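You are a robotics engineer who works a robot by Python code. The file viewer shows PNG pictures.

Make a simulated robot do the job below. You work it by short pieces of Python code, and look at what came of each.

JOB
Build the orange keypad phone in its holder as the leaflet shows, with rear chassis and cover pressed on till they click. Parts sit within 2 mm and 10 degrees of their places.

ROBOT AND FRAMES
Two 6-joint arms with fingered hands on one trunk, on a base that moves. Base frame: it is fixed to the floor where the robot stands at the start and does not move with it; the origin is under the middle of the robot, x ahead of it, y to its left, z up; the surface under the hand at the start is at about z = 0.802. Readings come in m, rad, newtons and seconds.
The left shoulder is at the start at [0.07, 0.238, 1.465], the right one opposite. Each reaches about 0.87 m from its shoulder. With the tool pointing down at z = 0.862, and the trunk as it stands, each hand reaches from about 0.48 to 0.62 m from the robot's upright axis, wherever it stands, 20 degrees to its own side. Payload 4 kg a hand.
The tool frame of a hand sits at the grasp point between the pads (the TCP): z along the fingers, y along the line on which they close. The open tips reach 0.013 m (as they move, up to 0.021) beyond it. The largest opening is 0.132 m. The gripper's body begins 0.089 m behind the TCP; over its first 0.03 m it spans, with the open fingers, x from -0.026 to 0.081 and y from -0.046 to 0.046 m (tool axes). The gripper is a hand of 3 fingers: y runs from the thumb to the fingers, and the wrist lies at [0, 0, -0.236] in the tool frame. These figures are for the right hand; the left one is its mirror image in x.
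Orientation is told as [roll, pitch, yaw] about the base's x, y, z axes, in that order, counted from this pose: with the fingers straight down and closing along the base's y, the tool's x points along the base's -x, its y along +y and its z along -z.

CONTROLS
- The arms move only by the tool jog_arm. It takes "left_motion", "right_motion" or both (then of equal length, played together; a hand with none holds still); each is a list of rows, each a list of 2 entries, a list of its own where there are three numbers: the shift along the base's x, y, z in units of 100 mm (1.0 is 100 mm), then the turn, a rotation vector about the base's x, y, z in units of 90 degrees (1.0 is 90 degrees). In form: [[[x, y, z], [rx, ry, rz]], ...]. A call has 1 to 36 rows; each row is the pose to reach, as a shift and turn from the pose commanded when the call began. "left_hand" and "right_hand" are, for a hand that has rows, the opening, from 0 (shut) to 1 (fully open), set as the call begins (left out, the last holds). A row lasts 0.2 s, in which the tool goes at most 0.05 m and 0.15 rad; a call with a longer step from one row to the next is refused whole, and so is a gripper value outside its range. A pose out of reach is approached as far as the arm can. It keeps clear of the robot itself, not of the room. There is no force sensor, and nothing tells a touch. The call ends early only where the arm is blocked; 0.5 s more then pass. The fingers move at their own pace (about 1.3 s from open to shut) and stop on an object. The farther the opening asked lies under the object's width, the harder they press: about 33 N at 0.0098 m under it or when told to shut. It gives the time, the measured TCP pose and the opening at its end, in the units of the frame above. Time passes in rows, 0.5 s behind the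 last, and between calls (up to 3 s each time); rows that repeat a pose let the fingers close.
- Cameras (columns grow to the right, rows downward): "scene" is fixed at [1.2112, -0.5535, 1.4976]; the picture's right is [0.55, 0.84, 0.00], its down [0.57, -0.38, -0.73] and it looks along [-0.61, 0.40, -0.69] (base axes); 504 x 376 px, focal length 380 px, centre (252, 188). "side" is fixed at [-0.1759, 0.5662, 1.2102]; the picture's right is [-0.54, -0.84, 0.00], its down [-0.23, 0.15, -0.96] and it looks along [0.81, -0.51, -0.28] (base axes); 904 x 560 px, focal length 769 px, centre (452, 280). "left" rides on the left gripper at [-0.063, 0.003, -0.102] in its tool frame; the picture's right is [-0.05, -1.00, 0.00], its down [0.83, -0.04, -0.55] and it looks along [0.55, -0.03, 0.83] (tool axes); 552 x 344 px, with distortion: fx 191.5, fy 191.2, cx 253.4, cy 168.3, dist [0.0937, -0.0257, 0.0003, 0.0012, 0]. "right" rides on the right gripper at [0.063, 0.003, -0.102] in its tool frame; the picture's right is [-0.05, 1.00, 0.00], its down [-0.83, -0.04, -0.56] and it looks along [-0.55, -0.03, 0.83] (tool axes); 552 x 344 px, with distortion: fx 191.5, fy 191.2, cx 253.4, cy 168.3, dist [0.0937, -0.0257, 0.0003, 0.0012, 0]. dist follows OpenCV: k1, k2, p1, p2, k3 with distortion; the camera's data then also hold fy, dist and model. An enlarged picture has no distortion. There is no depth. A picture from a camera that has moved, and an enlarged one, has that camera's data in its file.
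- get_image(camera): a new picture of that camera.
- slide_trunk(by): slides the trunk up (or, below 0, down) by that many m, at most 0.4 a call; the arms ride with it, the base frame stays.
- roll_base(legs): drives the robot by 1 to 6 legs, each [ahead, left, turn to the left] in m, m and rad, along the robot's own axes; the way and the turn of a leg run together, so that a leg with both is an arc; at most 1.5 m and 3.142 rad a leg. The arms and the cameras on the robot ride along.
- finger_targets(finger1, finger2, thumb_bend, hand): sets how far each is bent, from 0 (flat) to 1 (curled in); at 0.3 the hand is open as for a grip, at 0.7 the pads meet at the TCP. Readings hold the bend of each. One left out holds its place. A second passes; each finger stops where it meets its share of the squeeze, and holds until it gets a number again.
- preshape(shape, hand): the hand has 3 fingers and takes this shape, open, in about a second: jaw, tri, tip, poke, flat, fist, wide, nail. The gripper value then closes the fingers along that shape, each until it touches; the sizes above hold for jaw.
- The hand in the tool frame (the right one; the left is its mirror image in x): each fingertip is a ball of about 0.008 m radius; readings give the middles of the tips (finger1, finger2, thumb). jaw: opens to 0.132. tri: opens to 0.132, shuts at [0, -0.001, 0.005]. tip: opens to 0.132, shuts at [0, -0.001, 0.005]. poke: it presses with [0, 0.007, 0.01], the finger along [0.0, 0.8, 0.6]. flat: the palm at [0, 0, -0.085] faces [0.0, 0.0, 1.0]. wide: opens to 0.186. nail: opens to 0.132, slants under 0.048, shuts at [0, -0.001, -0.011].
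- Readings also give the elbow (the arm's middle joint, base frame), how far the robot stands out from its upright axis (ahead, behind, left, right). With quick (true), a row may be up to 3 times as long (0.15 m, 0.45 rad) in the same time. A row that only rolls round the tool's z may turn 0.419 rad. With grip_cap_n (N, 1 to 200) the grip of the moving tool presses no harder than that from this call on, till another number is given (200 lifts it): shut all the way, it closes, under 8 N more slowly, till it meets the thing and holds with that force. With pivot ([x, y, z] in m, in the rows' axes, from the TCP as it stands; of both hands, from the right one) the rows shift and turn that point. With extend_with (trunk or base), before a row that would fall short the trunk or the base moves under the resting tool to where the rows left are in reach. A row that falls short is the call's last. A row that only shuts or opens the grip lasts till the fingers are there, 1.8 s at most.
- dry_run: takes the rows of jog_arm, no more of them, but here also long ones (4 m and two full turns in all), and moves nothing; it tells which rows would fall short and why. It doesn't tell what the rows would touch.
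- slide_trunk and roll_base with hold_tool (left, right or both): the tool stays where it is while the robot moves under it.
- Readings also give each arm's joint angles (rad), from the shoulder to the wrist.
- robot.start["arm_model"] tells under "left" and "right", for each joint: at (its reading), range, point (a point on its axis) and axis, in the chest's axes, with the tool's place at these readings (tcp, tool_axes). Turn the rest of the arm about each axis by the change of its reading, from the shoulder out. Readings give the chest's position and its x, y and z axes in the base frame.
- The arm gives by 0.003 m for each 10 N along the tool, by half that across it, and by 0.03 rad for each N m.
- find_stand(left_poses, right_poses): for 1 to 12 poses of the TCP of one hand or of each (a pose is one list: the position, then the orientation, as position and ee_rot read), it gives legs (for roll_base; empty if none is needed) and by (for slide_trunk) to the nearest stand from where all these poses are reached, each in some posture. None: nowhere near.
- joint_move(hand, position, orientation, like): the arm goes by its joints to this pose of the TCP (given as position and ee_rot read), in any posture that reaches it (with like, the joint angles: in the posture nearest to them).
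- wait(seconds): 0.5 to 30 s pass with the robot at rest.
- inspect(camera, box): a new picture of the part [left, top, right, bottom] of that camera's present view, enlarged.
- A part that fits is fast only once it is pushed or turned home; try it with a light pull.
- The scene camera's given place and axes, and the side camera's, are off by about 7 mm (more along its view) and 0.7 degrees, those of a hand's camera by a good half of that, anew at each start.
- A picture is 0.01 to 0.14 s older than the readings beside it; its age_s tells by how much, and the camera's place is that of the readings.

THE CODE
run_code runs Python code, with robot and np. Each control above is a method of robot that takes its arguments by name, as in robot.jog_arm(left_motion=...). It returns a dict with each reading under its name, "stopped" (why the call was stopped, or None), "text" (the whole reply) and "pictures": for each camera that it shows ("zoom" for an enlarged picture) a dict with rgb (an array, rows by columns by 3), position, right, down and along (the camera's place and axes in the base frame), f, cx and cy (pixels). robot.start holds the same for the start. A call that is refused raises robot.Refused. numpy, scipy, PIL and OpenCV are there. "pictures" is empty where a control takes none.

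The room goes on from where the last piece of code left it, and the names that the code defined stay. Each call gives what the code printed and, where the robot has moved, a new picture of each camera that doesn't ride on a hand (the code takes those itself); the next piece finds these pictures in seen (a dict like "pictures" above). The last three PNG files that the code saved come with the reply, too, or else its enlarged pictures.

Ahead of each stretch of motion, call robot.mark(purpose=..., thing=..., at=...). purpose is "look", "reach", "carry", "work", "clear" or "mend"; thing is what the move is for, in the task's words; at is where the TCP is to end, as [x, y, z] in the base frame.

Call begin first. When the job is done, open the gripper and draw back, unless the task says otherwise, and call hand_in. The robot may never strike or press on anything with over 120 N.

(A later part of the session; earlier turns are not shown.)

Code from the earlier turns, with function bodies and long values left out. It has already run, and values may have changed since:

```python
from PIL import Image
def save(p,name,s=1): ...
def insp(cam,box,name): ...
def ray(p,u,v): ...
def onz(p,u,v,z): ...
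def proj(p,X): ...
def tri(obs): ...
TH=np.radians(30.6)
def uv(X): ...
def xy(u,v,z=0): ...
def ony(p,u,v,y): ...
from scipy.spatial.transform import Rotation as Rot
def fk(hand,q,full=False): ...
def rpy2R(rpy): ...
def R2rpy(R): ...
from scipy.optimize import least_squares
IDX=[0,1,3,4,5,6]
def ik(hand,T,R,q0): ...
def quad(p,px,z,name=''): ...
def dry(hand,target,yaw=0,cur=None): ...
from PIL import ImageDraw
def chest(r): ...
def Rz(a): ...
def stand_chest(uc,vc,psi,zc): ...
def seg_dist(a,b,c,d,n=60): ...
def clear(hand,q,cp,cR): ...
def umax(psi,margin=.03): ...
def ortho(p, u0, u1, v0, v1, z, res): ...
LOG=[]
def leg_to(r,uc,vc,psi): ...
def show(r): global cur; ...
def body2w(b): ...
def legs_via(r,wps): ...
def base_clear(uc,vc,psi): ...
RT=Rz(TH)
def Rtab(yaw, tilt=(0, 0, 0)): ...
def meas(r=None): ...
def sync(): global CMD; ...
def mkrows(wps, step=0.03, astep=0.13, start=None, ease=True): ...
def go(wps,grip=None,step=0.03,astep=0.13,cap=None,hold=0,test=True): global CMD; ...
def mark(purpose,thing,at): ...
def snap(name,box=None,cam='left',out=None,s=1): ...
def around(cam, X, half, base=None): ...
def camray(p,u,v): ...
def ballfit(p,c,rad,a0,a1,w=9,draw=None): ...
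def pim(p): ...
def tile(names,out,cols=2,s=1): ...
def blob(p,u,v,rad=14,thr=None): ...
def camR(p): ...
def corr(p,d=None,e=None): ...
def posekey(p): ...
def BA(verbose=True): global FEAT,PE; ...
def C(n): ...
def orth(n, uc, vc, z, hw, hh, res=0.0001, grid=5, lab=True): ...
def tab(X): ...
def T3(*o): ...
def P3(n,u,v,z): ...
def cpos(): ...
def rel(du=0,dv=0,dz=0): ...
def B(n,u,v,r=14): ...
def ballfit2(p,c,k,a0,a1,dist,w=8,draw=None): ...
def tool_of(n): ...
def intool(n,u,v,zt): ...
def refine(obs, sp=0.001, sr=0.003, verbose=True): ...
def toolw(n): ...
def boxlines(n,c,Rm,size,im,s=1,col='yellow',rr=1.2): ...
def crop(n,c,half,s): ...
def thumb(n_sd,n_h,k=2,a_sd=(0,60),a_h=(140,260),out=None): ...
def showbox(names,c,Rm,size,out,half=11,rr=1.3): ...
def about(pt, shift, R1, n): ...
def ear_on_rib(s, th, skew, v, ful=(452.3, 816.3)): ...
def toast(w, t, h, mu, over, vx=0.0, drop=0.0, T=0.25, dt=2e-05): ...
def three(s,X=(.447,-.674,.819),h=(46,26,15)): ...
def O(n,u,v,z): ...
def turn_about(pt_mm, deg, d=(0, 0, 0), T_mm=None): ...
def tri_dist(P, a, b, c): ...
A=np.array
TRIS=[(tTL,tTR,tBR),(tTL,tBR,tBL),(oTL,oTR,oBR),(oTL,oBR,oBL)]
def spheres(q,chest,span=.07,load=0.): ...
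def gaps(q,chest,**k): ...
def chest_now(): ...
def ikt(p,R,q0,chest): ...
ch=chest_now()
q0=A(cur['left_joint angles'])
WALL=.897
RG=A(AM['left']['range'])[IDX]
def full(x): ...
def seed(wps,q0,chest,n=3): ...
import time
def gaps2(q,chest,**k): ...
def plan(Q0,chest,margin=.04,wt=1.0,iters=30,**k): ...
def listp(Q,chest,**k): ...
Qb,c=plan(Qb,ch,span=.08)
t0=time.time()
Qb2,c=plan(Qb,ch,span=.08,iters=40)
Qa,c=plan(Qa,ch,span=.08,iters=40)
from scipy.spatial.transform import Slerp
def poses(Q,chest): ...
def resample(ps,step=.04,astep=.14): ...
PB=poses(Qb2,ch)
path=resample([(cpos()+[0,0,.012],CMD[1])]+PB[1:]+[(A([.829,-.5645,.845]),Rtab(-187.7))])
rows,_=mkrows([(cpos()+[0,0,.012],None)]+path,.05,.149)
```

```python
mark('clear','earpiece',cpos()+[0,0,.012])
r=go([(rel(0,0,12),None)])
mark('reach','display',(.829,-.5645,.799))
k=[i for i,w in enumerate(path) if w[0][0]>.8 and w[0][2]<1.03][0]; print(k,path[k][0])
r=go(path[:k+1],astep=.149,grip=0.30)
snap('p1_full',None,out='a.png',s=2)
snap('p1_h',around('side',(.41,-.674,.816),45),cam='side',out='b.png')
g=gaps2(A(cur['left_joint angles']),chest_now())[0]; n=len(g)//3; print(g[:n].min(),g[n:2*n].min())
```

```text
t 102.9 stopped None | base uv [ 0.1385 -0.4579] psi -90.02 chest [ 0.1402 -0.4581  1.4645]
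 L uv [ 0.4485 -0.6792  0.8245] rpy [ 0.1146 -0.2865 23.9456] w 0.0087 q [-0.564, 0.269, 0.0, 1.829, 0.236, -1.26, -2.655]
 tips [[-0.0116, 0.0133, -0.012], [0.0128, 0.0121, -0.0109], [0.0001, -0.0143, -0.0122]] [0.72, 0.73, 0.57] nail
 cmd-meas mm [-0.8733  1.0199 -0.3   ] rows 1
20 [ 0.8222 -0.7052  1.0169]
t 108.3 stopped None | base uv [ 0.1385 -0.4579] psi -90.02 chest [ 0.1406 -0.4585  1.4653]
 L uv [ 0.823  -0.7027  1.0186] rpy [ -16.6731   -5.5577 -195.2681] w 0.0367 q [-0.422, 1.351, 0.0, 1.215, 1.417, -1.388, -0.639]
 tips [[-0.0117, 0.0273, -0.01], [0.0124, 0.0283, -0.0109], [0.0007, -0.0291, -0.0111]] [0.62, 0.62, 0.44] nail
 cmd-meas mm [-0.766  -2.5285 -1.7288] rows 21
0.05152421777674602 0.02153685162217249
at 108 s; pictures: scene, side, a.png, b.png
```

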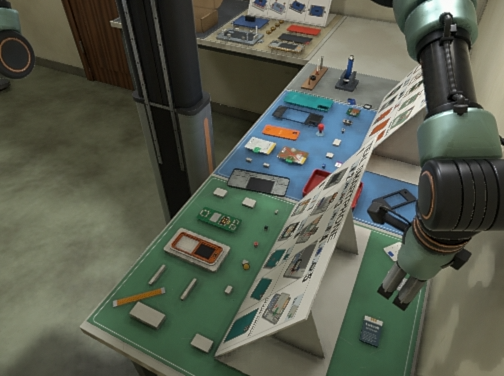

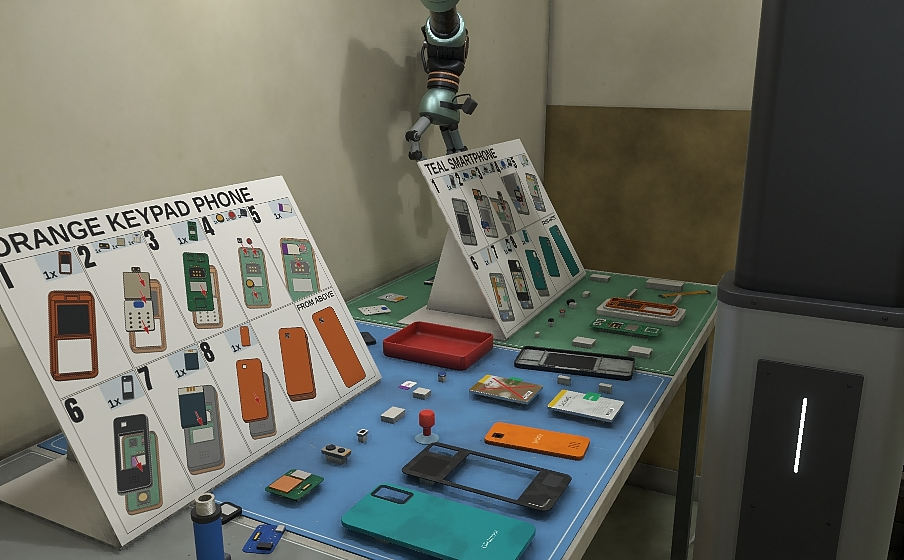

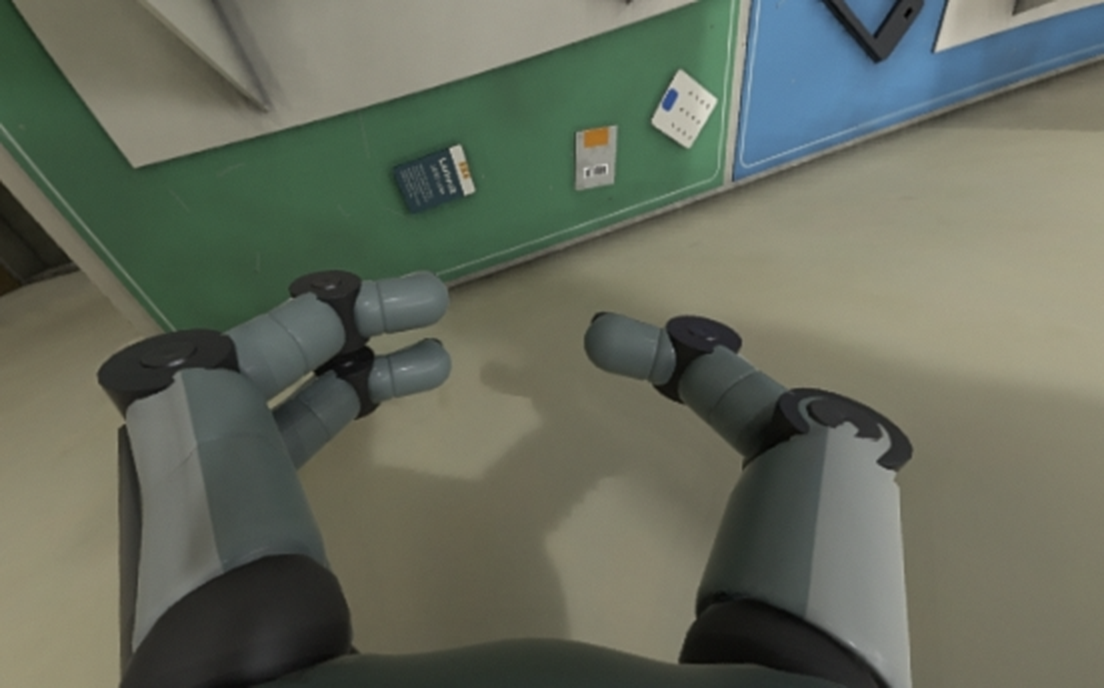

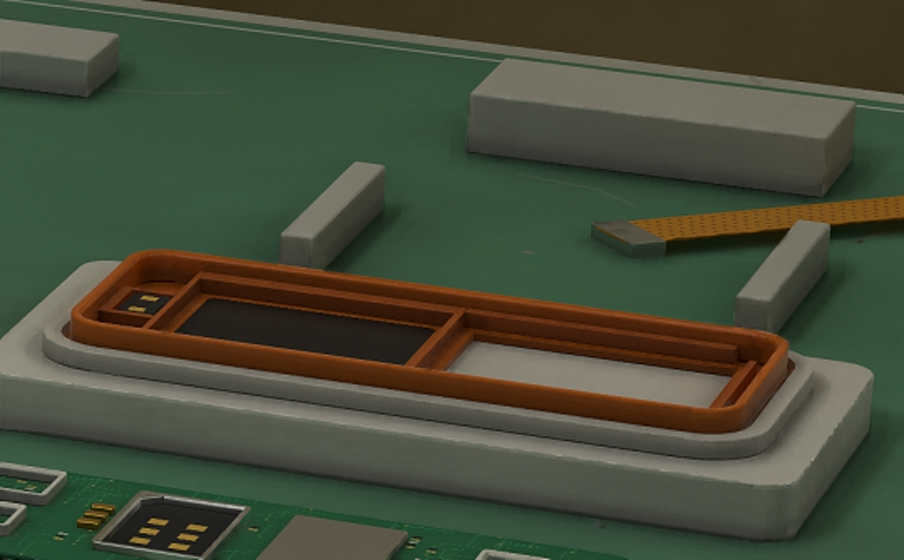

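```python
snap('p1_bat',[185,65,255,109]); snap('p1_hs',around('scene',(.41,-.674,.816),34),cam='scene'); snap('p1_batsc',around('scene',(.81,-.70,.806),24),cam='scene')
snap('p1_hs1',around('scene',(.44,-.674,.816),18),cam='scene'); snap('p1_hs2',around('scene',(.38,-.674,.816),18),cam='scene')
tile([orth('p1_hs2',.38,-.674,.8163,.034,.026,res=0.0001),orth('p1_hs1',.44,-.674,.8163,.034,.026,res=0.0001)],'d.png')
r=go(path[k+1:]+[((.829,-.5645,.825),None,.02),((.829,-.5645,.812),None,.013)],astep=.149,hold=1)
g=gaps2(A(cur['left_joint angles']),chest_now())[0]; n=len(g)//3; print(g[:n].min(),g[n:2*n].min())
snap('p2_ear',around('left',(.829,-.563,.805),85),out='a.png',s=2)
snap('p2_sd',around('side',(.829,-.563,.815),40),cam='side',out='b.png')
Image.open('d.png').save('c.png')
```

```text
d.png tile size 680 520
t 111.1 stopped None | base uv [ 0.1385 -0.4579] psi -90.02 chest [ 0.1415 -0.4583  1.4635]
 L uv [ 0.83   -0.5628  0.812 ] rpy [  -0.0573    0.0573 -187.705 ] w 0.0374 q [-0.471, 0.909, 0.0, 0.744, 1.517, -0.78, -1.105]
 tips [[-0.0117, 0.0273, -0.01], [0.0124, 0.0283, -0.0109], [0.0007, -0.0291, -0.0111]] [0.62, 0.62, 0.44] nail
 cmd-meas mm [-1.007  -1.7205  0.    ] rows 9
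0.03483386498056333 0.01659229583174164
at 111 s; pictures: scene, side, a.png, b.png, c.png
```

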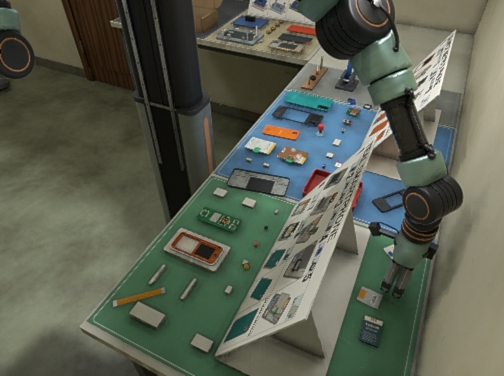

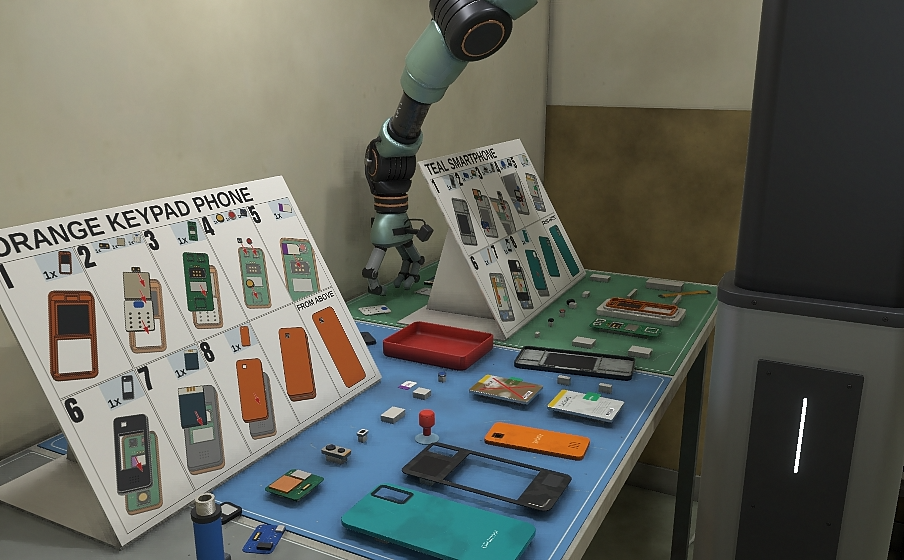

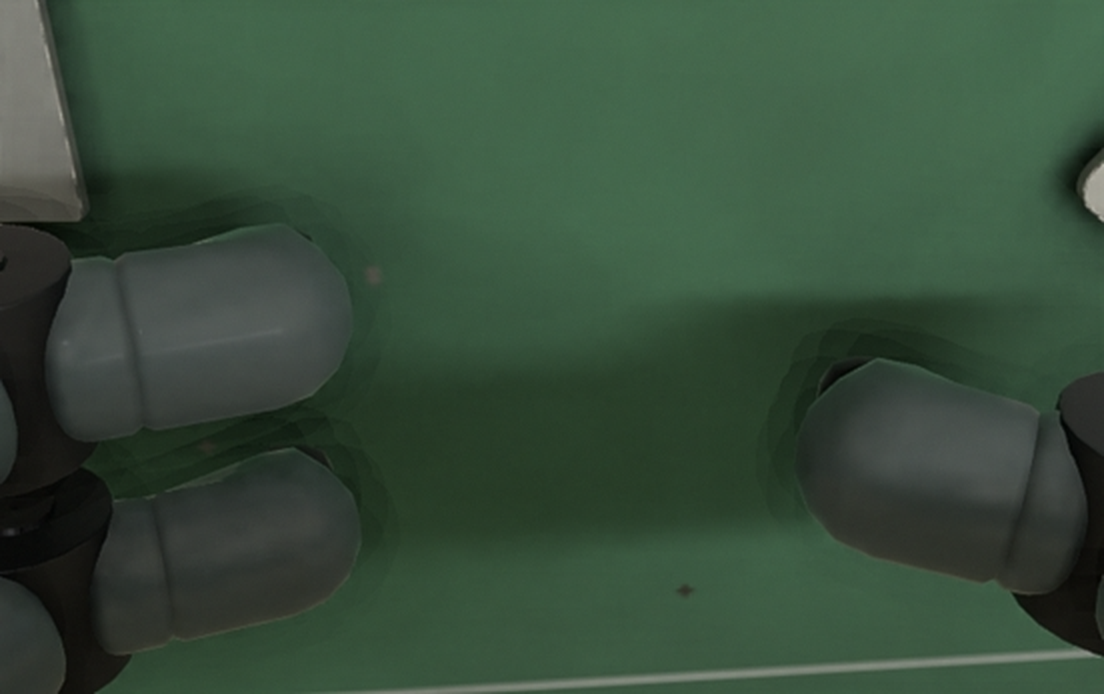

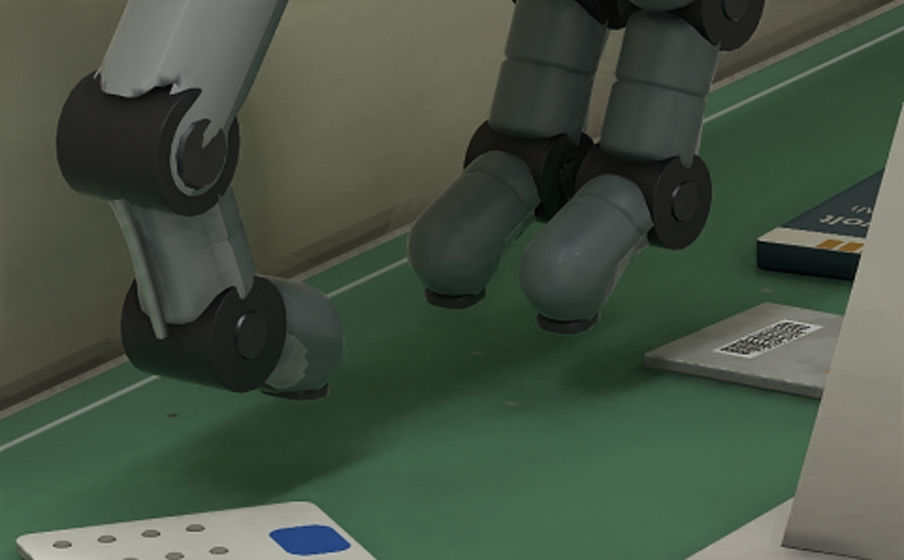

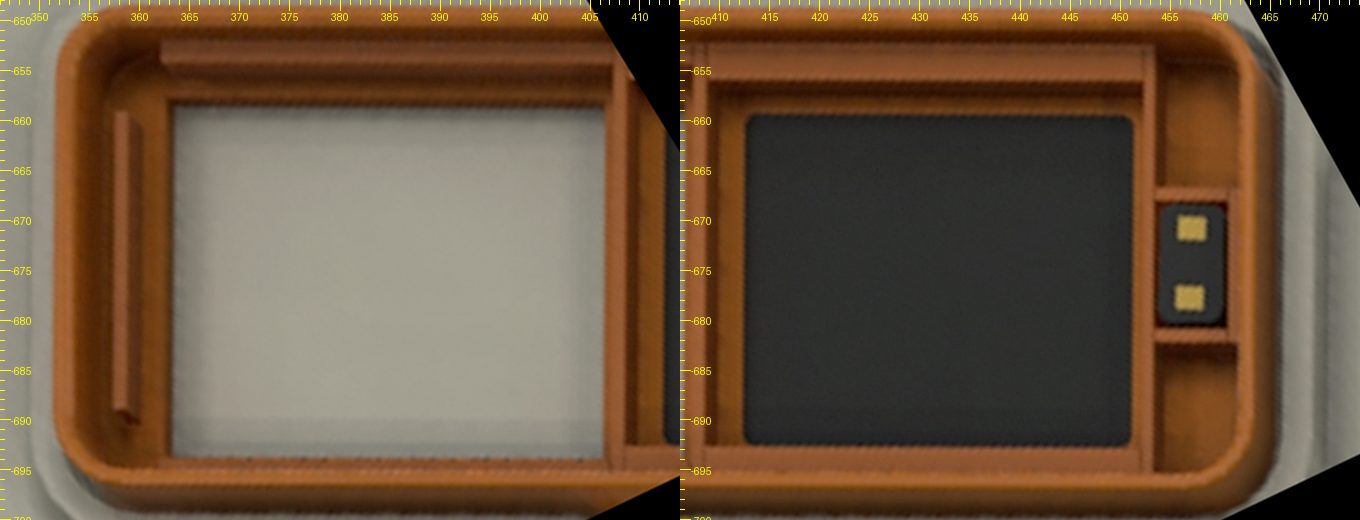

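```python
print(LOG[-1]['text'])
print('p1 display',P3('p1_full',597/2,157/2,.8047),'keypad',P3('p1_full',684/2,108/2,.8056),'battery',P3('p1_full',435/2,180/2,.808))
snap('p2_full',None,out='a.png',s=2)
snap('p2_sc',around('scene',(.81,-.62,.806),48),cam='scene',out='b.png',s=2)
snap('p2_sd2',around('side',(.81,-.56,.81),75),cam='side',out='c.png')
```

```text
time: 111.1
left_position: [1.0009, -0.0619, 0.812]
left_ee_rot: [-0.001, 0.001, -2.742]
left_width: 0.0374
left_shape: nail
left_bend: [0.62, 0.62, 0.44]
left_fingertips: [[-0.0117, 0.0273, -0.01], [0.0124, 0.0283, -0.0109], [0.0007, -0.0291, -0.0111]]
left_joint angles: [-0.471, 0.909, 0.0, 0.744, 1.517, -0.78, -1.105]
left_elbow: [0.7758, -0.0792, 1.279]
right_position: [0.4369, -0.8328, 1.0279]
right_ee_rot: [-0.002, 0.002, -1.034]
right_width: 0.1321
right_shape: jaw
right_bend: [0.3, 0.3, 0.3]
right_fingertips: [[0.0115, 0.0735, 0.0044], [-0.012, 0.0743, 0.0057], [-0.0001, -0.0756, 0.0037]]
right_joint angles: [0.26, -0.166, 0.0, 1.723, -0.173, -1.981, -1.597]
right_elbow: [0.2839, -0.5744, 1.1679]
left joints allow a turn about the tool's z of: [1.92, -4.014]
trunk travel left (down, up): [-0.91, 0.03]
robot x, y, heading: [0.3523, -0.3236, -1.037]
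stands out: [0.522, 0.268, 0.748, 0.299]
chest position: [0.3551, -0.3224, 1.4635]
chest axes: [[0.51, -0.8602, -0.0012], [0.8602, 0.51, -0.0015], [0.0019, -0.0002, 1.0]]
p1 display [ 829.37 -562.42  804.7 ] keypad [ 815.64 -484.27  805.6 ] battery [ 808.12 -695.91  808.  ]
at 111 s; pictures: a.png, b.png, c.png
```

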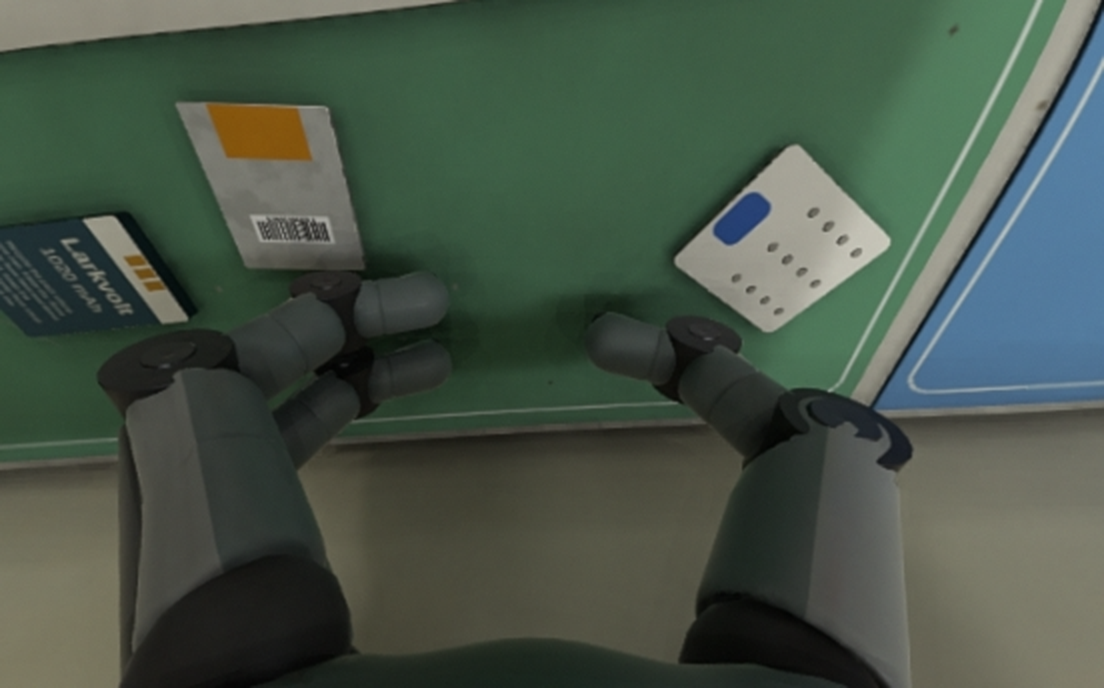

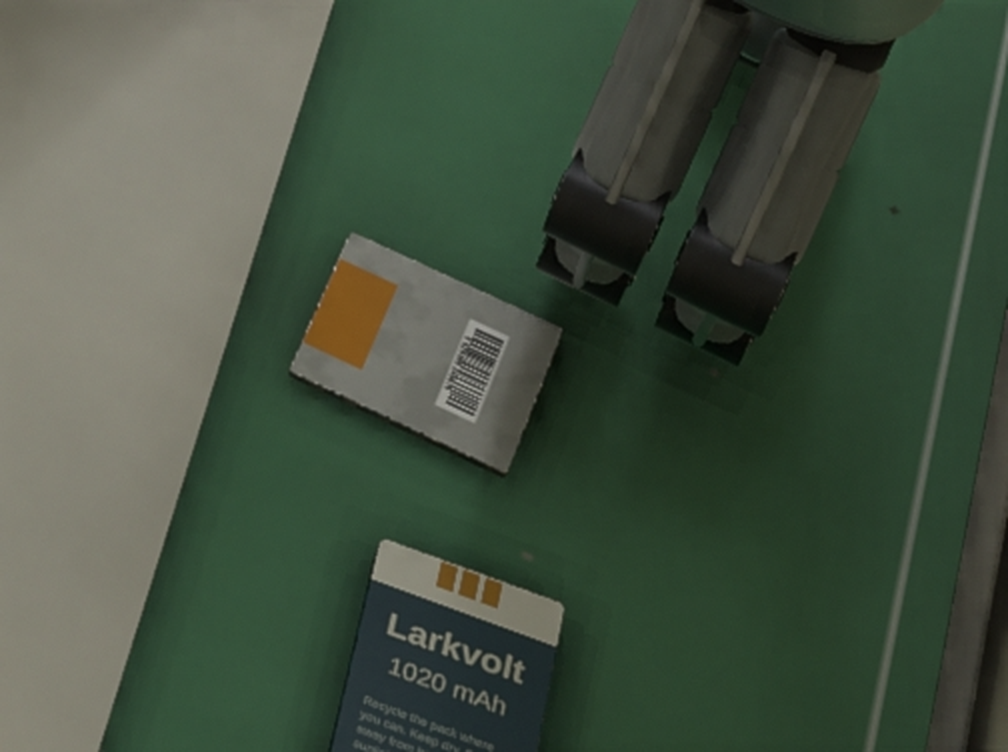

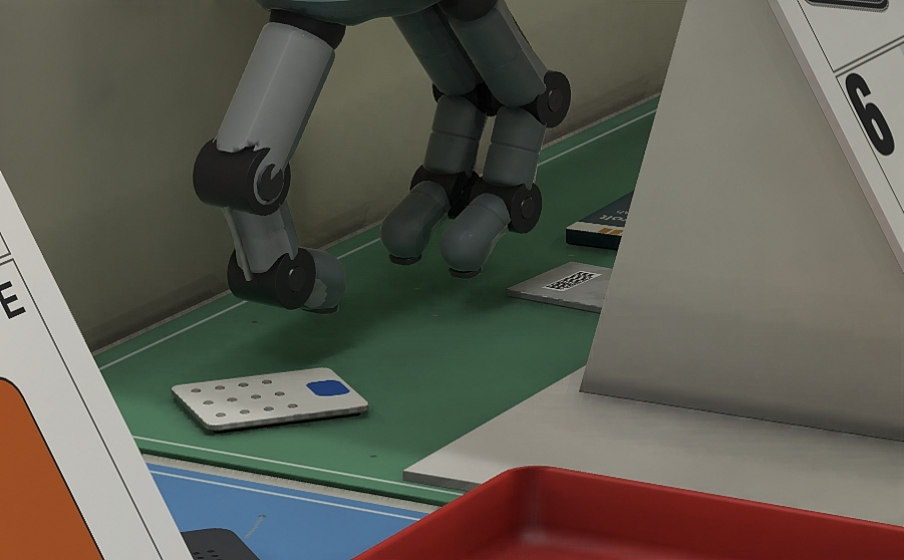

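```python
D2=A([P3('p2_sc',u/2,v/2,.8047) for u,v in [(351,232),(563,328),(507,472),(289,368)]]); print(D2,D2.mean(0))
D3=A([P3('p2_full',u/2,v/2,.8047) for u,v in [(329,106),(364,269),(245,268),(176,102)]]); print(D3,D3.mean(0))
for D in (D2,D3): print(np.degrees(np.arctan2(*((D[1]+D[2]-D[0]-D[3])[[1,0]]))))
p=snap('p2_arm',[290,0,560,250],cam='side'); im=pim(p); d=ImageDraw.Draw(im)
S,rr,T,Rt=spheres(A(cur['left_joint angles']),chest_now())
for s,r_ in zip(S,rr):
    q=proj(C('p2_arm'),RT@s)[0]; R_=r_/np.linalg.norm(RT@s-p['position'])*p['f']; d.ellipse([q[0]-R_,q[1]-R_,q[0]+R_,q[1]+R_],outline='red')
im.save('a.png')
p=snap('p2_arm2',[300,0,504,260],cam='scene'); im=pim(p); d=ImageDraw.Draw(im)
for s,r_ in zip(S,rr):
    q=proj(C('p2_arm2'),RT@s)[0]; R_=r_/np.linalg.norm(RT@s-p['position'])*p['f']; d.ellipse([q[0]-R_,q[1]-R_,q[0]+R_,q[1]+R_],outline='red')
im.resize((1008,752)).save('b.png')
```

```text
[[ 768.83 -605.11  804.7 ]
 [ 811.31 -608.54  804.7 ]
 [ 808.27 -643.91  804.7 ]
 [ 765.48 -640.1   804.7 ]] [ 788.4725 -624.415   804.7   ]
[[ 769.47 -605.5   804.7 ]
 [ 811.89 -610.18  804.7 ]
 [ 809.04 -645.69  804.7 ]
 [ 766.67 -641.32  804.7 ]] [ 789.2675 -625.6725  804.7   ]
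-4.85315932324455
-6.0923587707793025
at 111 s; pictures: a.png, b.png
```

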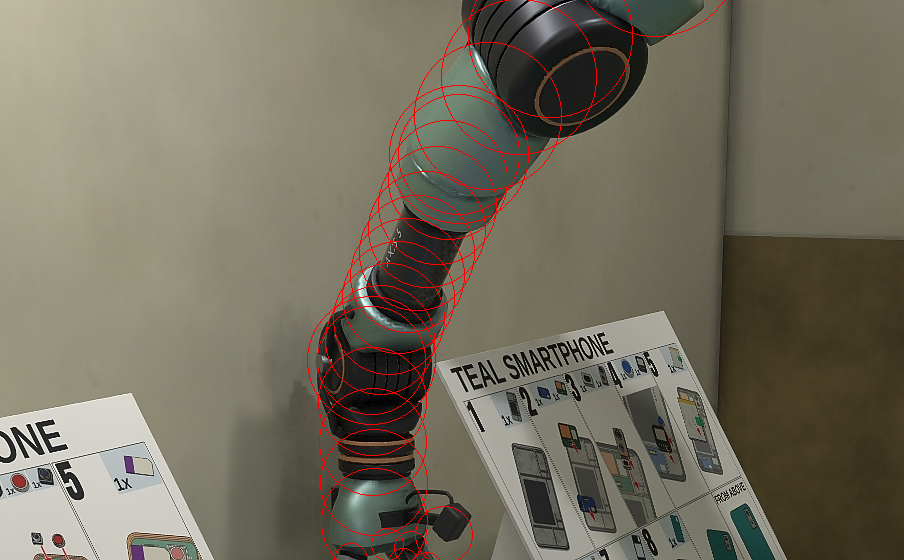

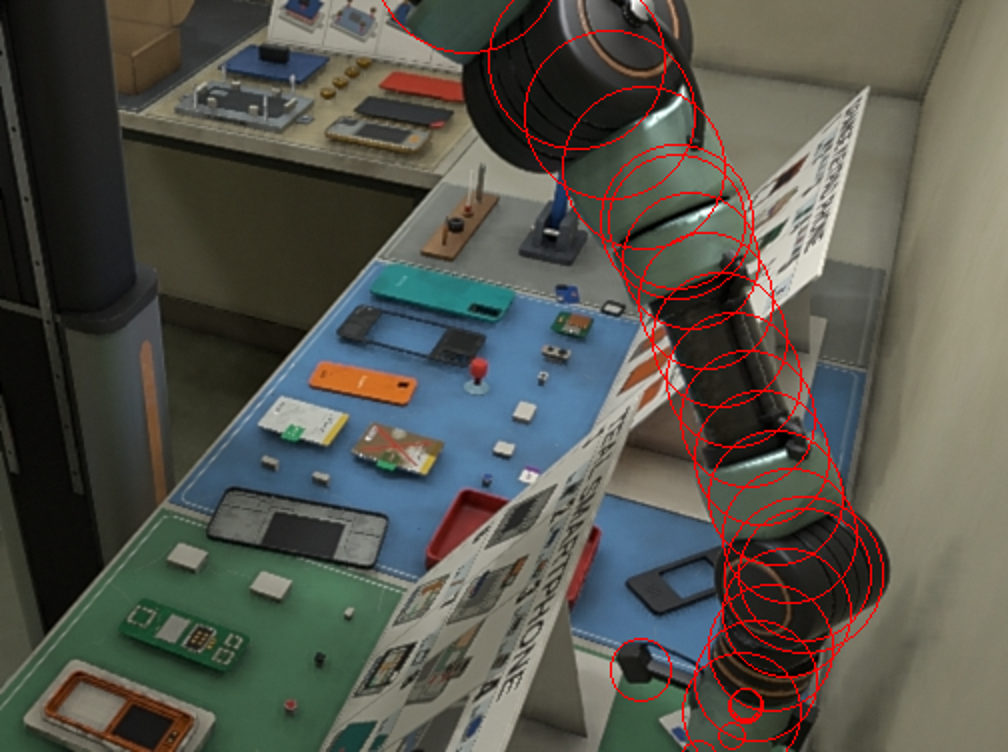

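```python
def chest_at(uc,vc,psi,zc):
    return xy(uc+.002,vc,zc),Rz(TH+np.radians(psi))
def best_gap(p,R,c,qs=None,**k):
    q,e=ikt(p,R,qs if qs is not None else A([-.3,.9,0,.8,1.3,-.8,-.5]),c)
    if e>2e-4: return -1,q
    g=gaps2(q,c,**k)[0]; n=len(g)//3; return g[:n].min(),q
ch=chest_now()
for t in (0,2,3,4,6): 
    g,q=best_gap((.789,-.625,.80),Rtab(-185.5,(0,t,0)),ch); print('tilt',t,round(g,4),np.round(q,2), np.round(spheres(q,ch)[0][19],3))
res=[]
for uc in (.14,.16,.18,.195):
  for vc in (-.46,-.5,-.54,-.58,-.62):
    for psi in (-75,-90,-105,-120):
        bc,col=base_clear(uc,vc,psi)
        if bc<.012 or col<.015: continue
        for zc in (1.40,1.43,1.46,1.49):
            c=chest_at(uc,vc,psi,zc)
            g1,q1=best_gap((.789,-.625,.80),Rtab(-185.5),c); g2,q2=best_gap((.808,-.696,.80),Rtab(-180),c); g3,q3=best_gap((.8169,-.4838,.80),Rtab(-220),c,A([-.7,.9,0,.8,1.3,-.8,-1.8]))
            res.append((g1,g2,g3,uc,vc,psi,zc,bc,col,q1[0],q1[3],q3[0]))
res=A(res); np.set_printoptions(linewidth=160,suppress=True)
print(np.round(res[np.argsort(-res[:,0])[:14]],3)); print(np.round(res[np.argsort(-res[:,:3].min(1))[:8]],3))
print(base_clear(.1385,-.458,-90))
```

```text
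tilt 0 0.0002 [-0.39  0.85  0.    0.88  1.25 -0.83 -0.81] [ 0.789 -0.625  1.036]
tilt 2 0.0044 [-0.35  0.85  0.    0.83  1.3  -0.86 -0.88] [ 0.797 -0.625  1.036]
tilt 3 0.0059 [-0.33  0.85  0.    0.8   1.32 -0.88 -0.91] [ 0.801 -0.625  1.036]
tilt 4 0.0075 [-0.31  0.85  0.    0.76  1.34 -0.89 -0.95] [ 0.806 -0.625  1.036]
tilt 6 0.0106 [-0.26  0.84  0.    0.69  1.37 -0.93 -1.02] [ 0.814 -0.625  1.035]
[[  0.022   0.031  -1.      0.16   -0.54  -90.      1.4     0.023   0.038  -1.09    1.351  -1.152]
 [  0.021   0.024  -1.      0.195  -0.62  -75.      1.4     0.014   0.022  -0.909   1.521  -1.152]
 [  0.021   0.026  -1.      0.16   -0.5   -90.      1.4     0.02    0.038  -0.947   1.335  -1.152]
 [  0.019   0.02   -1.      0.18   -0.62  -75.      1.4     0.018   0.037  -0.875   1.467  -1.152]
 [  0.018   0.028  -1.      0.14   -0.58  -90.      1.4     0.028   0.058  -1.139   1.264  -1.152]
 [  0.018   0.018  -1.      0.16   -0.46  -90.      1.4     0.015   0.038  -0.78    1.3    -1.152]
 [  0.018   0.025  -1.      0.14   -0.54  -90.      1.4     0.043   0.058  -1.031   1.264  -1.152]
 [  0.017   0.027   0.017   0.16   -0.58  -90.      1.43    0.023   0.038  -0.987   1.226  -1.056]
 [  0.017   0.024   0.017   0.16   -0.54  -90.      1.43    0.023   0.038  -0.886   1.226  -1.045]
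 [  0.017   0.014   0.017   0.195  -0.58  -75.      1.4     0.031   0.022  -0.748   1.512  -1.151]
 [  0.017   0.018   0.017   0.14   -0.5   -90.      1.4     0.038   0.058  -0.889   1.247  -1.137]
 [  0.015   0.018   0.017   0.16   -0.5   -90.      1.43    0.02    0.038  -0.763   1.208  -1.009]
 [  0.014   0.022   0.017   0.14   -0.58  -90.      1.43    0.028   0.058  -0.93    1.132  -0.965]
 [  0.014   0.01    0.017   0.18   -0.58  -75.      1.4     0.046   0.037  -0.716   1.458  -1.099]]
[[  0.017   0.027   0.017   0.16   -0.58  -90.      1.43    0.023   0.038  -0.987   1.226  -1.056]
 [  0.017   0.024   0.017   0.16   -0.54  -90.      1.43    0.023   0.038  -0.886   1.226  -1.045]
 [  0.017   0.018   0.017   0.14   -0.5   -90.      1.4     0.038   0.058  -0.889   1.247  -1.137]
 [  0.015   0.018   0.017   0.16   -0.5   -90.      1.43    0.02    0.038  -0.763   1.208  -1.009]
 [  0.017   0.014   0.017   0.195  -0.58  -75.      1.4     0.031   0.022  -0.748   1.512  -1.151]
 [  0.014   0.022   0.017   0.14   -0.58  -90.      1.43    0.028   0.058  -0.93    1.132  -0.965]
 [  0.014   0.014   0.017   0.16   -0.62  -75.      1.4     0.023   0.057  -0.821   1.39   -1.08 ]
 [  0.014   0.017   0.017   0.195  -0.62  -75.      1.43    0.014   0.022  -0.753   1.404  -1.002]]
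(np.float64(0.03126944108483752), np.float64(0.0595))
at 111 s; pictures: none, as the robot has not moved
```

```python
for zc in (1.46,1.42,1.40,1.38,1.36,1.34,1.32,1.30):
    c=(ch[0]+[0,0,zc-ch[0][2]],ch[1]); out=[]
    for p,R,qs in [((.789,-.625,.80),Rtab(-95.5),A([-.5,.9,0,1.,1.3,-.8,.8])),((.789,-.625,.86),Rtab(-95.5),A([-.5,.9,0,1.,1.3,-.8,.8])),((.808,-.696,.80),Rtab(-180),None),((.8169,-.4838,.80),Rtab(-220),A([-.7,.9,0,.8,1.3,-.8,-1.8])),((.83,-.563,.812),Rtab(-187),None),((.43,-.674,.81),Rtab(-90),A([-.5,.2,0,1.8,.2,-1.2,1.6]))]:
        g,q=best_gap(p,R,c,qs,span=.08); out.append('%.3f q0 %.2f q1 %.2f'%(g,q[0],q[1]))
    print(zc,' | '.join(out))
```

```text
1.46 0.001 q0 -0.41 q1 0.87 | 0.028 q0 -0.72 q1 1.10 | 0.001 q0 -0.01 q1 0.79 | 0.012 q0 -0.67 q1 0.89 | 0.035 q0 -0.49 q1 0.92 | 0.057 q0 -0.55 q1 0.19
1.42 0.008 q0 -0.60 q1 1.01 | 0.028 q0 -1.07 q1 1.41 | 0.005 q0 -0.23 q1 0.91 | 0.012 q0 -0.93 q1 1.04 | 0.035 q0 -0.75 q1 1.07 | 0.057 q0 -0.60 q1 0.22
1.4 0.013 q0 -0.72 q1 1.10 | -1.000 q0 -1.15 q1 1.51 | 0.009 q0 -0.32 q1 0.97 | 0.012 q0 -1.08 q1 1.13 | 0.035 q0 -0.89 q1 1.17 | 0.057 q0 -0.62 q1 0.25
1.38 0.018 q0 -0.85 q1 1.22 | -1.000 q0 -1.15 q1 1.54 | 0.014 q0 -0.41 q1 1.05 | -1.000 q0 -1.15 q1 1.20 | 0.035 q0 -1.08 q1 1.31 | 0.057 q0 -0.63 q1 0.28
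1.36 0.021 q0 -1.07 q1 1.41 | -1.000 q0 -1.14 q1 1.57 | 0.020 q0 -0.51 q1 1.14 | -1.000 q0 -1.15 q1 1.22 | -1.000 q0 -1.15 q1 1.38 | 0.057 q0 -0.65 q1 0.31
1.34 -1.000 q0 -1.15 q1 1.51 | -1.000 q0 -1.09 q1 1.57 | 0.027 q0 -0.63 q1 1.25 | -1.000 q0 -1.15 q1 1.25 | -1.000 q0 -1.15 q1 1.41 | 0.057 q0 -0.66 q1 0.35
1.32 -1.000 q0 -1.15 q1 1.54 | -1.000 q0 -1.03 q1 1.57 | 0.034 q0 -0.84 q1 1.43 | -1.000 q0 -1.15 q1 1.27 | -1.000 q0 -1.15 q1 1.44 | 0.057 q0 -0.66 q1 0.39
1.3 -1.000 q0 -1.14 q1 1.57 | -1.000 q0 -0.97 q1 1.57 | -1.000 q0 -0.98 q1 1.57 | -1.000 q0 -1.15 q1 1.30 | -1.000 q0 -1.15 q1 1.46 | 0.057 q0 -0.67 q1 0.44
at 111 s; pictures: none, as the robot has not moved
```

```python
def check(wps,chest=None,q=None,start=None,**k):
    chest=chest or chest_now(); q=A(cur['left_joint angles']) if q is None else q
    p0,R0_=start or (cpos(),CMD[1]); ps=[(p0,R0_)]
    for w in wps: ps.append((A(w[0],float),w[1] if w[1] is not None else ps[-1][1]))
    worst=[9,9]
    for p,R,_ in resample(ps,.015,.08):
        q,e=ikt(p,R,q,chest); g=gaps2(q,chest,**k)[0]; n=len(g)//3
        if e>3e-4: print('unreach',np.round(p,3),round(e,4))
        if g[:n].min()<worst[0]: worst[0]=g[:n].min(); wl=(np.round(p,3),g[:n].argmin())
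        if g[n:2*n].min()<worst[1]: worst[1]=g[n:2*n].min(); ww=(np.round(p,3),g[n:2*n].argmin())
    print('leaf %.3f'%worst[0],wl,'wall %.3f'%worst[1],ww,'end q',np.round(q,2)); return q
w=[((.808,-.595,.852),Rtab(-155)),((.789,-.6262,.880),Rtab(-95.5))]
q=check(w,span=.072)
c=(ch[0]+[0,0,-.07],ch[1]); check([((.789,-.625,.799),None)],c,q,((.789,-.625,.81),Rtab(-95.5)),span=.072)
print('plate edge',P3('p2_sc',333/2,0,.8045),P3('p2_sc',215/2,390/2,.8045),P3('p2_sc',100/2,750/2,.8045))
print('battery top corners',P3('p2_sc',381/2,538/2,.808),P3('p2_sc',567/2,604/2,.808))
```

```text
leaf 0.031 (array([ 0.789, -0.626,  0.88 ]), np.int64(22)) wall 0.019 (array([ 0.795, -0.617,  0.872]), np.int64(34)) end q [-0.82  1.19  0.    1.27  1.52 -0.69  1.03]
leaf 0.013 (array([ 0.789, -0.625,  0.799]), np.int64(15)) wall 0.023 (array([ 0.789, -0.625,  0.799]), np.int64(34)) end q [-0.75  1.13  0.    1.23  1.47 -0.73  1.01]
plate edge [ 751.72 -551.58  804.5 ] [ 753.87 -650.76  804.5 ] [ 754.58 -729.87  804.5 ]
battery top corners [ 789.91 -669.57  808.  ] [ 823.79 -667.78  808.  ]
at 111 s; pictures: none, as the robot has not moved
```

```python
mark('reach','display',(.789,-.626,.798))
r=go([((.806,-.595,.852),Rtab(-155)),((.789,-.6262,.880),Rtab(-95.5))],astep=.149,grip=0.33)
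r=robot.slide_trunk(by=-0.07); show(r); 
CMD=(CMD[0]+A([0,0,-.07]),CMD[1]); print(' cmd-meas',1000*(RT.T@(CMD[0]-meas()[0])))
g=gaps2(A(cur['left_joint angles']),chest_now())[0]; n=len(g)//3; print(g[:n].min(),g[n:2*n].min())
snap('p3_ear',around('left',(.789,-.625,.805),85),out='a.png',s=2)
snap('p3_sc',around('scene',(.789,-.625,.81),36),cam='scene',out='b.png')
```

```text
t 113.7 stopped None | base uv [ 0.1385 -0.4579] psi -90.02 chest [ 0.1415 -0.4588  1.4635]
 L uv [ 0.7891 -0.6241  0.8818] rpy [  0.       0.0573 -95.4015] w 0.0415 q [-0.845, 1.208, 0.0, 1.281, 1.548, -0.668, 1.035]
 tips [[-0.0123, 0.0298, -0.0101], [0.0123, 0.0297, -0.0102], [-0.0006, -0.0305, -0.0115]] [0.61, 0.61, 0.43] nail
 cmd-meas mm [-0.0986 -2.1061 -1.8   ] rows 11
t 115.1 stopped None | base uv [ 0.1385 -0.4579] psi -90.02 chest [ 0.14   -0.4595  1.394 ]
 L uv [ 0.7905 -0.6249  0.8127] rpy [  0.1146   0.1719 -95.4588] w 0.0415 q [-0.843, 1.21, 0.0, 1.278, 1.55, -0.67, 1.028]
 tips [[-0.0123, 0.0298, -0.0101], [0.0123, 0.0297, -0.0102], [-0.0006, -0.0305, -0.0115]] [0.61, 0.61, 0.43] nail
 cmd-meas [-1.4758 -1.2916 -2.7   ]
0.02040089954187798 0.024739601084005535
at 115 s; pictures: scene, side, a.png, b.png
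```

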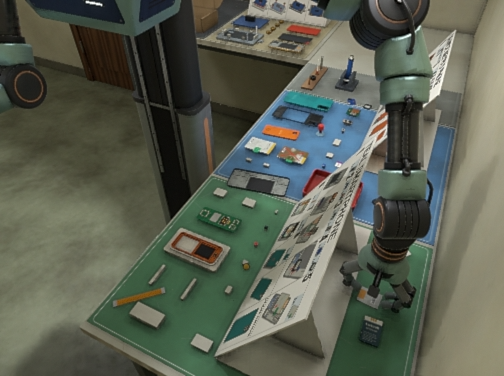

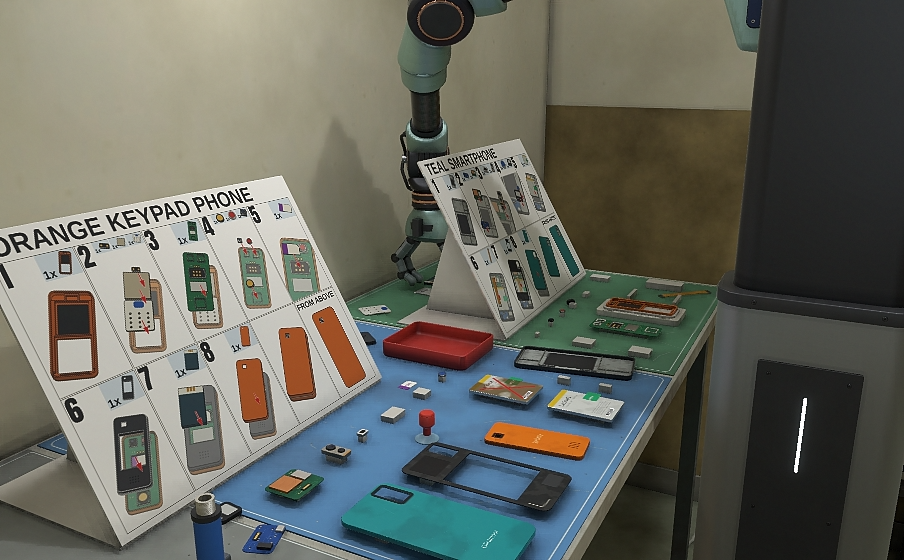

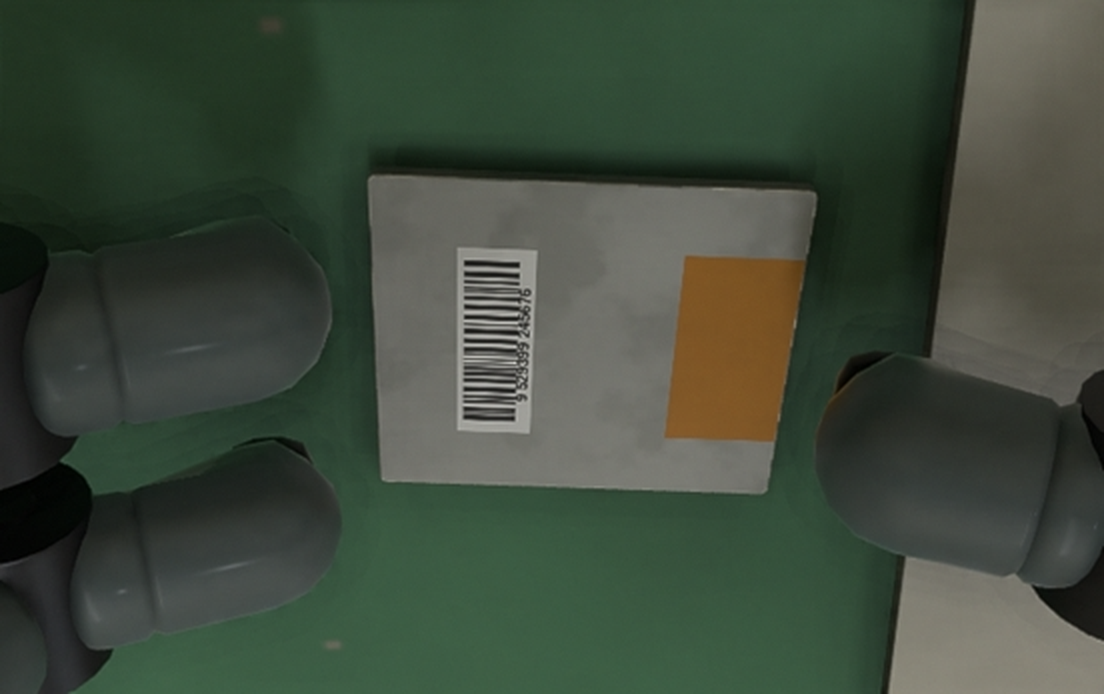

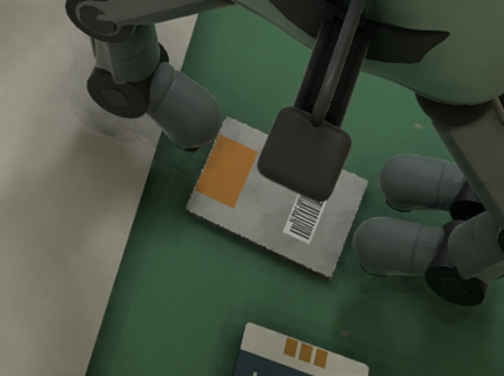

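```python
def rect_tool(n,px,L,W,zt=None,s=2):
    # corners in order round the rectangle, first edge along the length L; returns centre, angle of the length axis from tool y, size
    def at(z):
        P=A([intool(n,u/s,v/s,z) for u,v in px]); a=(P[1]-P[0]+P[2]-P[3])/2; b=(P[3]-P[0]+P[2]-P[1])/2
        return P,np.linalg.norm(a),np.linalg.norm(b),a,b
    if zt is None:
        P,l,w,a,b=at(0.); k=(L+W)/(l+w); zt=102*(k-1)
    P,l,w,a,b=at(zt); print('centre',P.mean(0).round(2),'size %.2f %.2f'%(l,w),'len axis %.2f'%np.degrees(np.arctan2(-a[0],a[1])),'wid axis %.2f'%np.degrees(np.arctan2(-b[0],b[1]))); return P
P=rect_tool('p3_ear',[(818,191),(368,175),(381,481),(767,494)],42.5,35.3)
P=rect_tool('p3_ear',[(818,191),(368,175),(381,481),(767,494)],42.5,35.3,zt=7.5); print(P)
print('plate edge',intool('p3_ear',932/2,350/2,7.5),'thumb nail front',intool('p3_ear',836/2,385/2,-3.3),'f2',intool('p3_ear',310/2,462/2,-3.0))
```

```text
centre [-0.12 -1.09  6.75] size 42.28 35.39 len axis -0.58 wid axis -90.60
centre [ 0.31 -1.13  7.5 ] size 42.57 35.63 len axis -0.58 wid axis -90.60
[[-17.7484 -22.2291   7.5   ]
 [-17.263   20.3365   7.5   ]
 [ 18.3154  19.9651   7.5   ]
 [ 17.9318 -22.5983   7.5   ]]
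plate edge [ -1.1088 -36.7765   7.5   ] thumb nail front [ -2.922  -24.5189  -3.3   ] f2 [ 8.6815 25.5527 -3.    ]
at 115 s; pictures: none, as the robot has not moved
```

```python
r=go([(rel(-0.9,0,-6),None,0.006),(rel(-0.9,0,-12.6),None,0.0035)],hold=1)
snap('p4_ear',around('left',(.789,-.625,.805),85),out='a.png',s=2)
snap('p4_sd',around('side',(.805,-.625,.81),24),cam='side',out='b.png')
g=gaps2(A(cur['left_joint angles']),chest_now())[0]; n=len(g)//3; print(g[:n].min(),g[n:2*n].min())
```

```text
t 116.2 stopped None | base uv [ 0.1385 -0.4579] psi -90.02 chest [ 0.1388 -0.459   1.3942]
 L uv [ 0.7884 -0.626   0.8011] rpy [ -0.1719   0.0573 -95.6307] w 0.0419 q [-0.756, 1.134, 0.0, 1.23, 1.478, -0.726, 0.998]
 tips [[-0.0123, 0.0298, -0.0101], [0.0123, 0.0297, -0.0102], [-0.0004, -0.0311, -0.0119]] [0.61, 0.61, 0.42] nail
 cmd-meas mm [-0.3248 -0.181  -3.7   ] rows 5
0.012961298948091421 0.026608030988547037
at 116 s; pictures: scene, side, a.png, b.png
```

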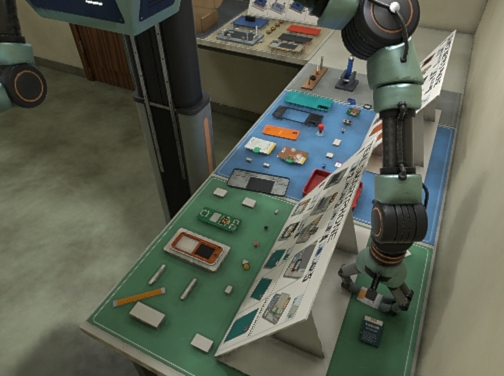

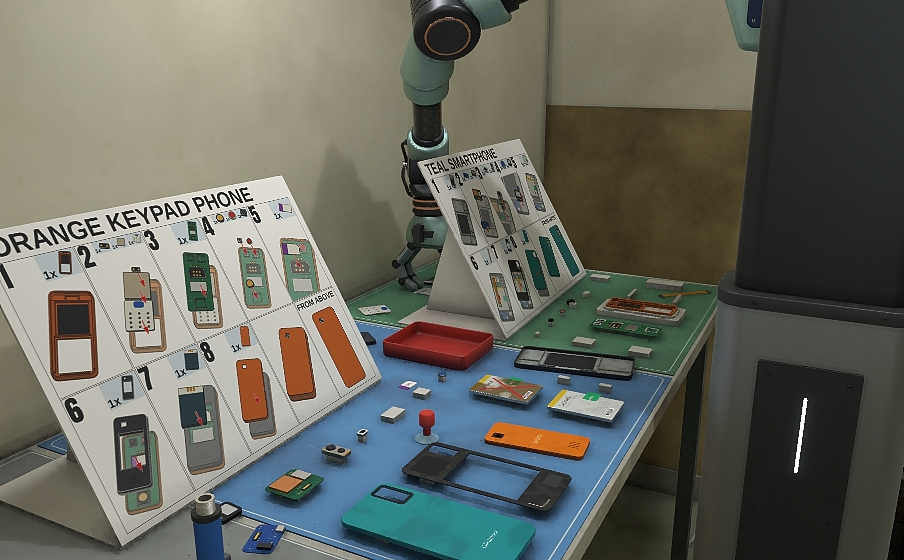

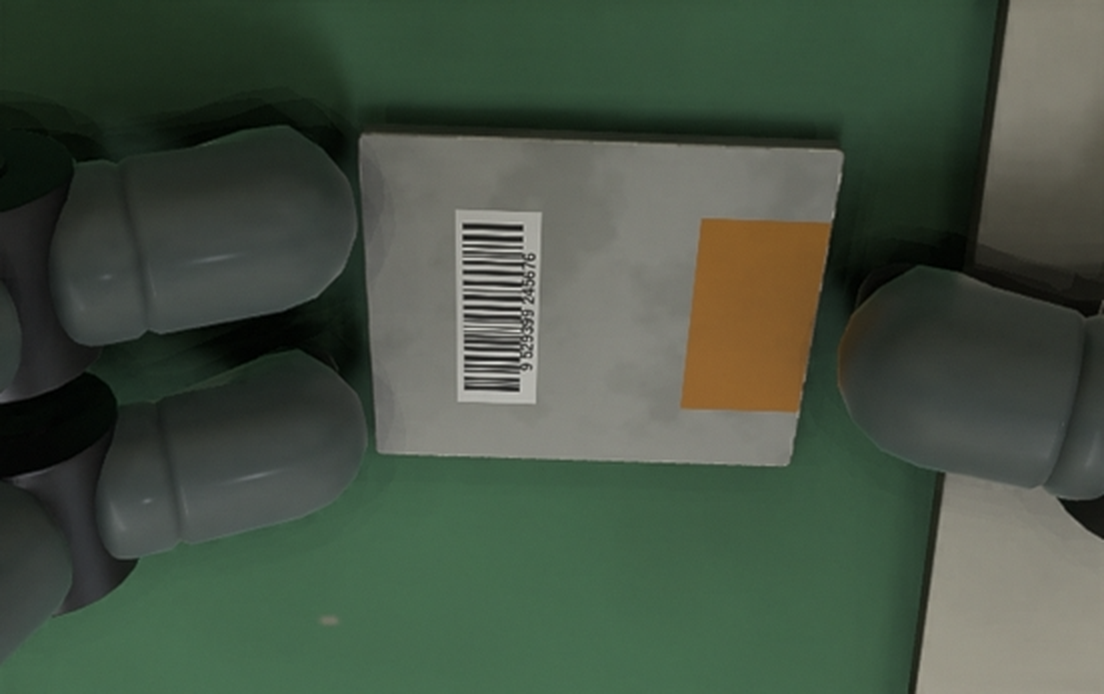

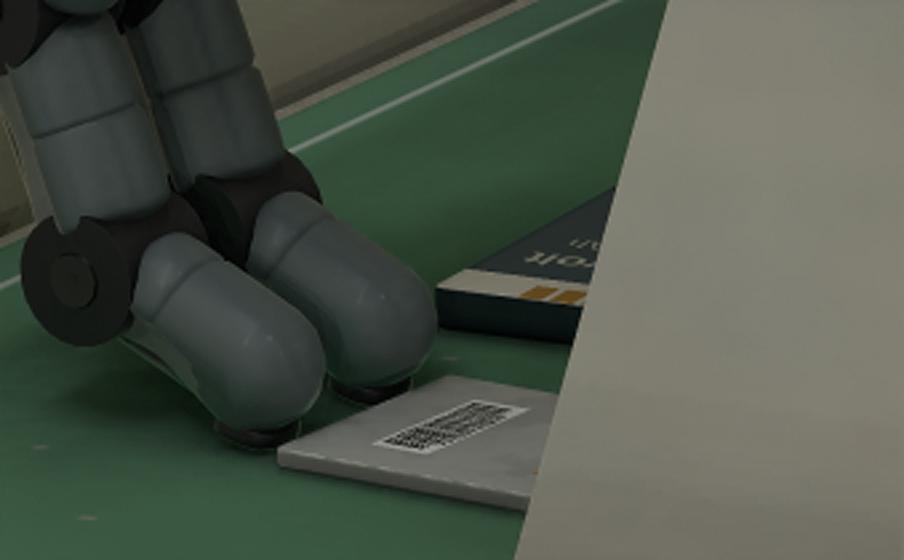

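```python
P=rect_tool('p4_ear',[(844,151),(359,134),(376,453),(790,466)],42.5,35.4)
r=go([(rel(0,0,0),None)],grip=0,cap=5,hold=3)
mark('carry','display',(.4305,-.675,.812))
r=go([(rel(0,0,12),None,0.006)])
snap('p5_ear',around('left',(.789,-.625,.814),85),out='a.png',s=2)
snap('p5_sd',around('side',(.805,-.625,.816),24),cam='side',out='b.png')
```

```text
centre [ 0.35  0.65 -3.55] size 42.50 35.47 len axis -0.63 wid axis -90.46
t 117.6 stopped None | base uv [ 0.1385 -0.4579] psi -90.02 chest [ 0.139  -0.4593  1.3948]
 L uv [ 0.7887 -0.6259  0.7992] rpy [  0.1146   0.1146 -95.6307] w 0.0369 q [-0.754, 1.133, 0.0, 1.23, 1.473, -0.724, 1.002]
 tips [[-0.0122, 0.0262, -0.0109], [0.0121, 0.0265, -0.0105], [-0.001, -0.0268, -0.0126]] [0.63, 0.64, 0.46] nail
 cmd-meas mm [-0.6497 -0.3374 -1.8   ] rows 4
t 118.5 stopped None | base uv [ 0.1385 -0.4579] psi -90.02 chest [ 0.1394 -0.4597  1.3948]
 L uv [ 0.7881 -0.625   0.8115] rpy [  0.1146   0.1146 -95.6307] w 0.0368 q [-0.836, 1.201, 0.0, 1.278, 1.538, -0.674, 1.031]
 tips [[-0.0122, 0.0262, -0.0109], [0.0121, 0.0265, -0.0105], [-0.001, -0.0268, -0.0126]] [0.63, 0.63, 0.46] nail
 cmd-meas mm [ 0.0074 -1.1907 -2.1   ] rows 2
at 118 s; pictures: scene, side, a.png, b.png
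```

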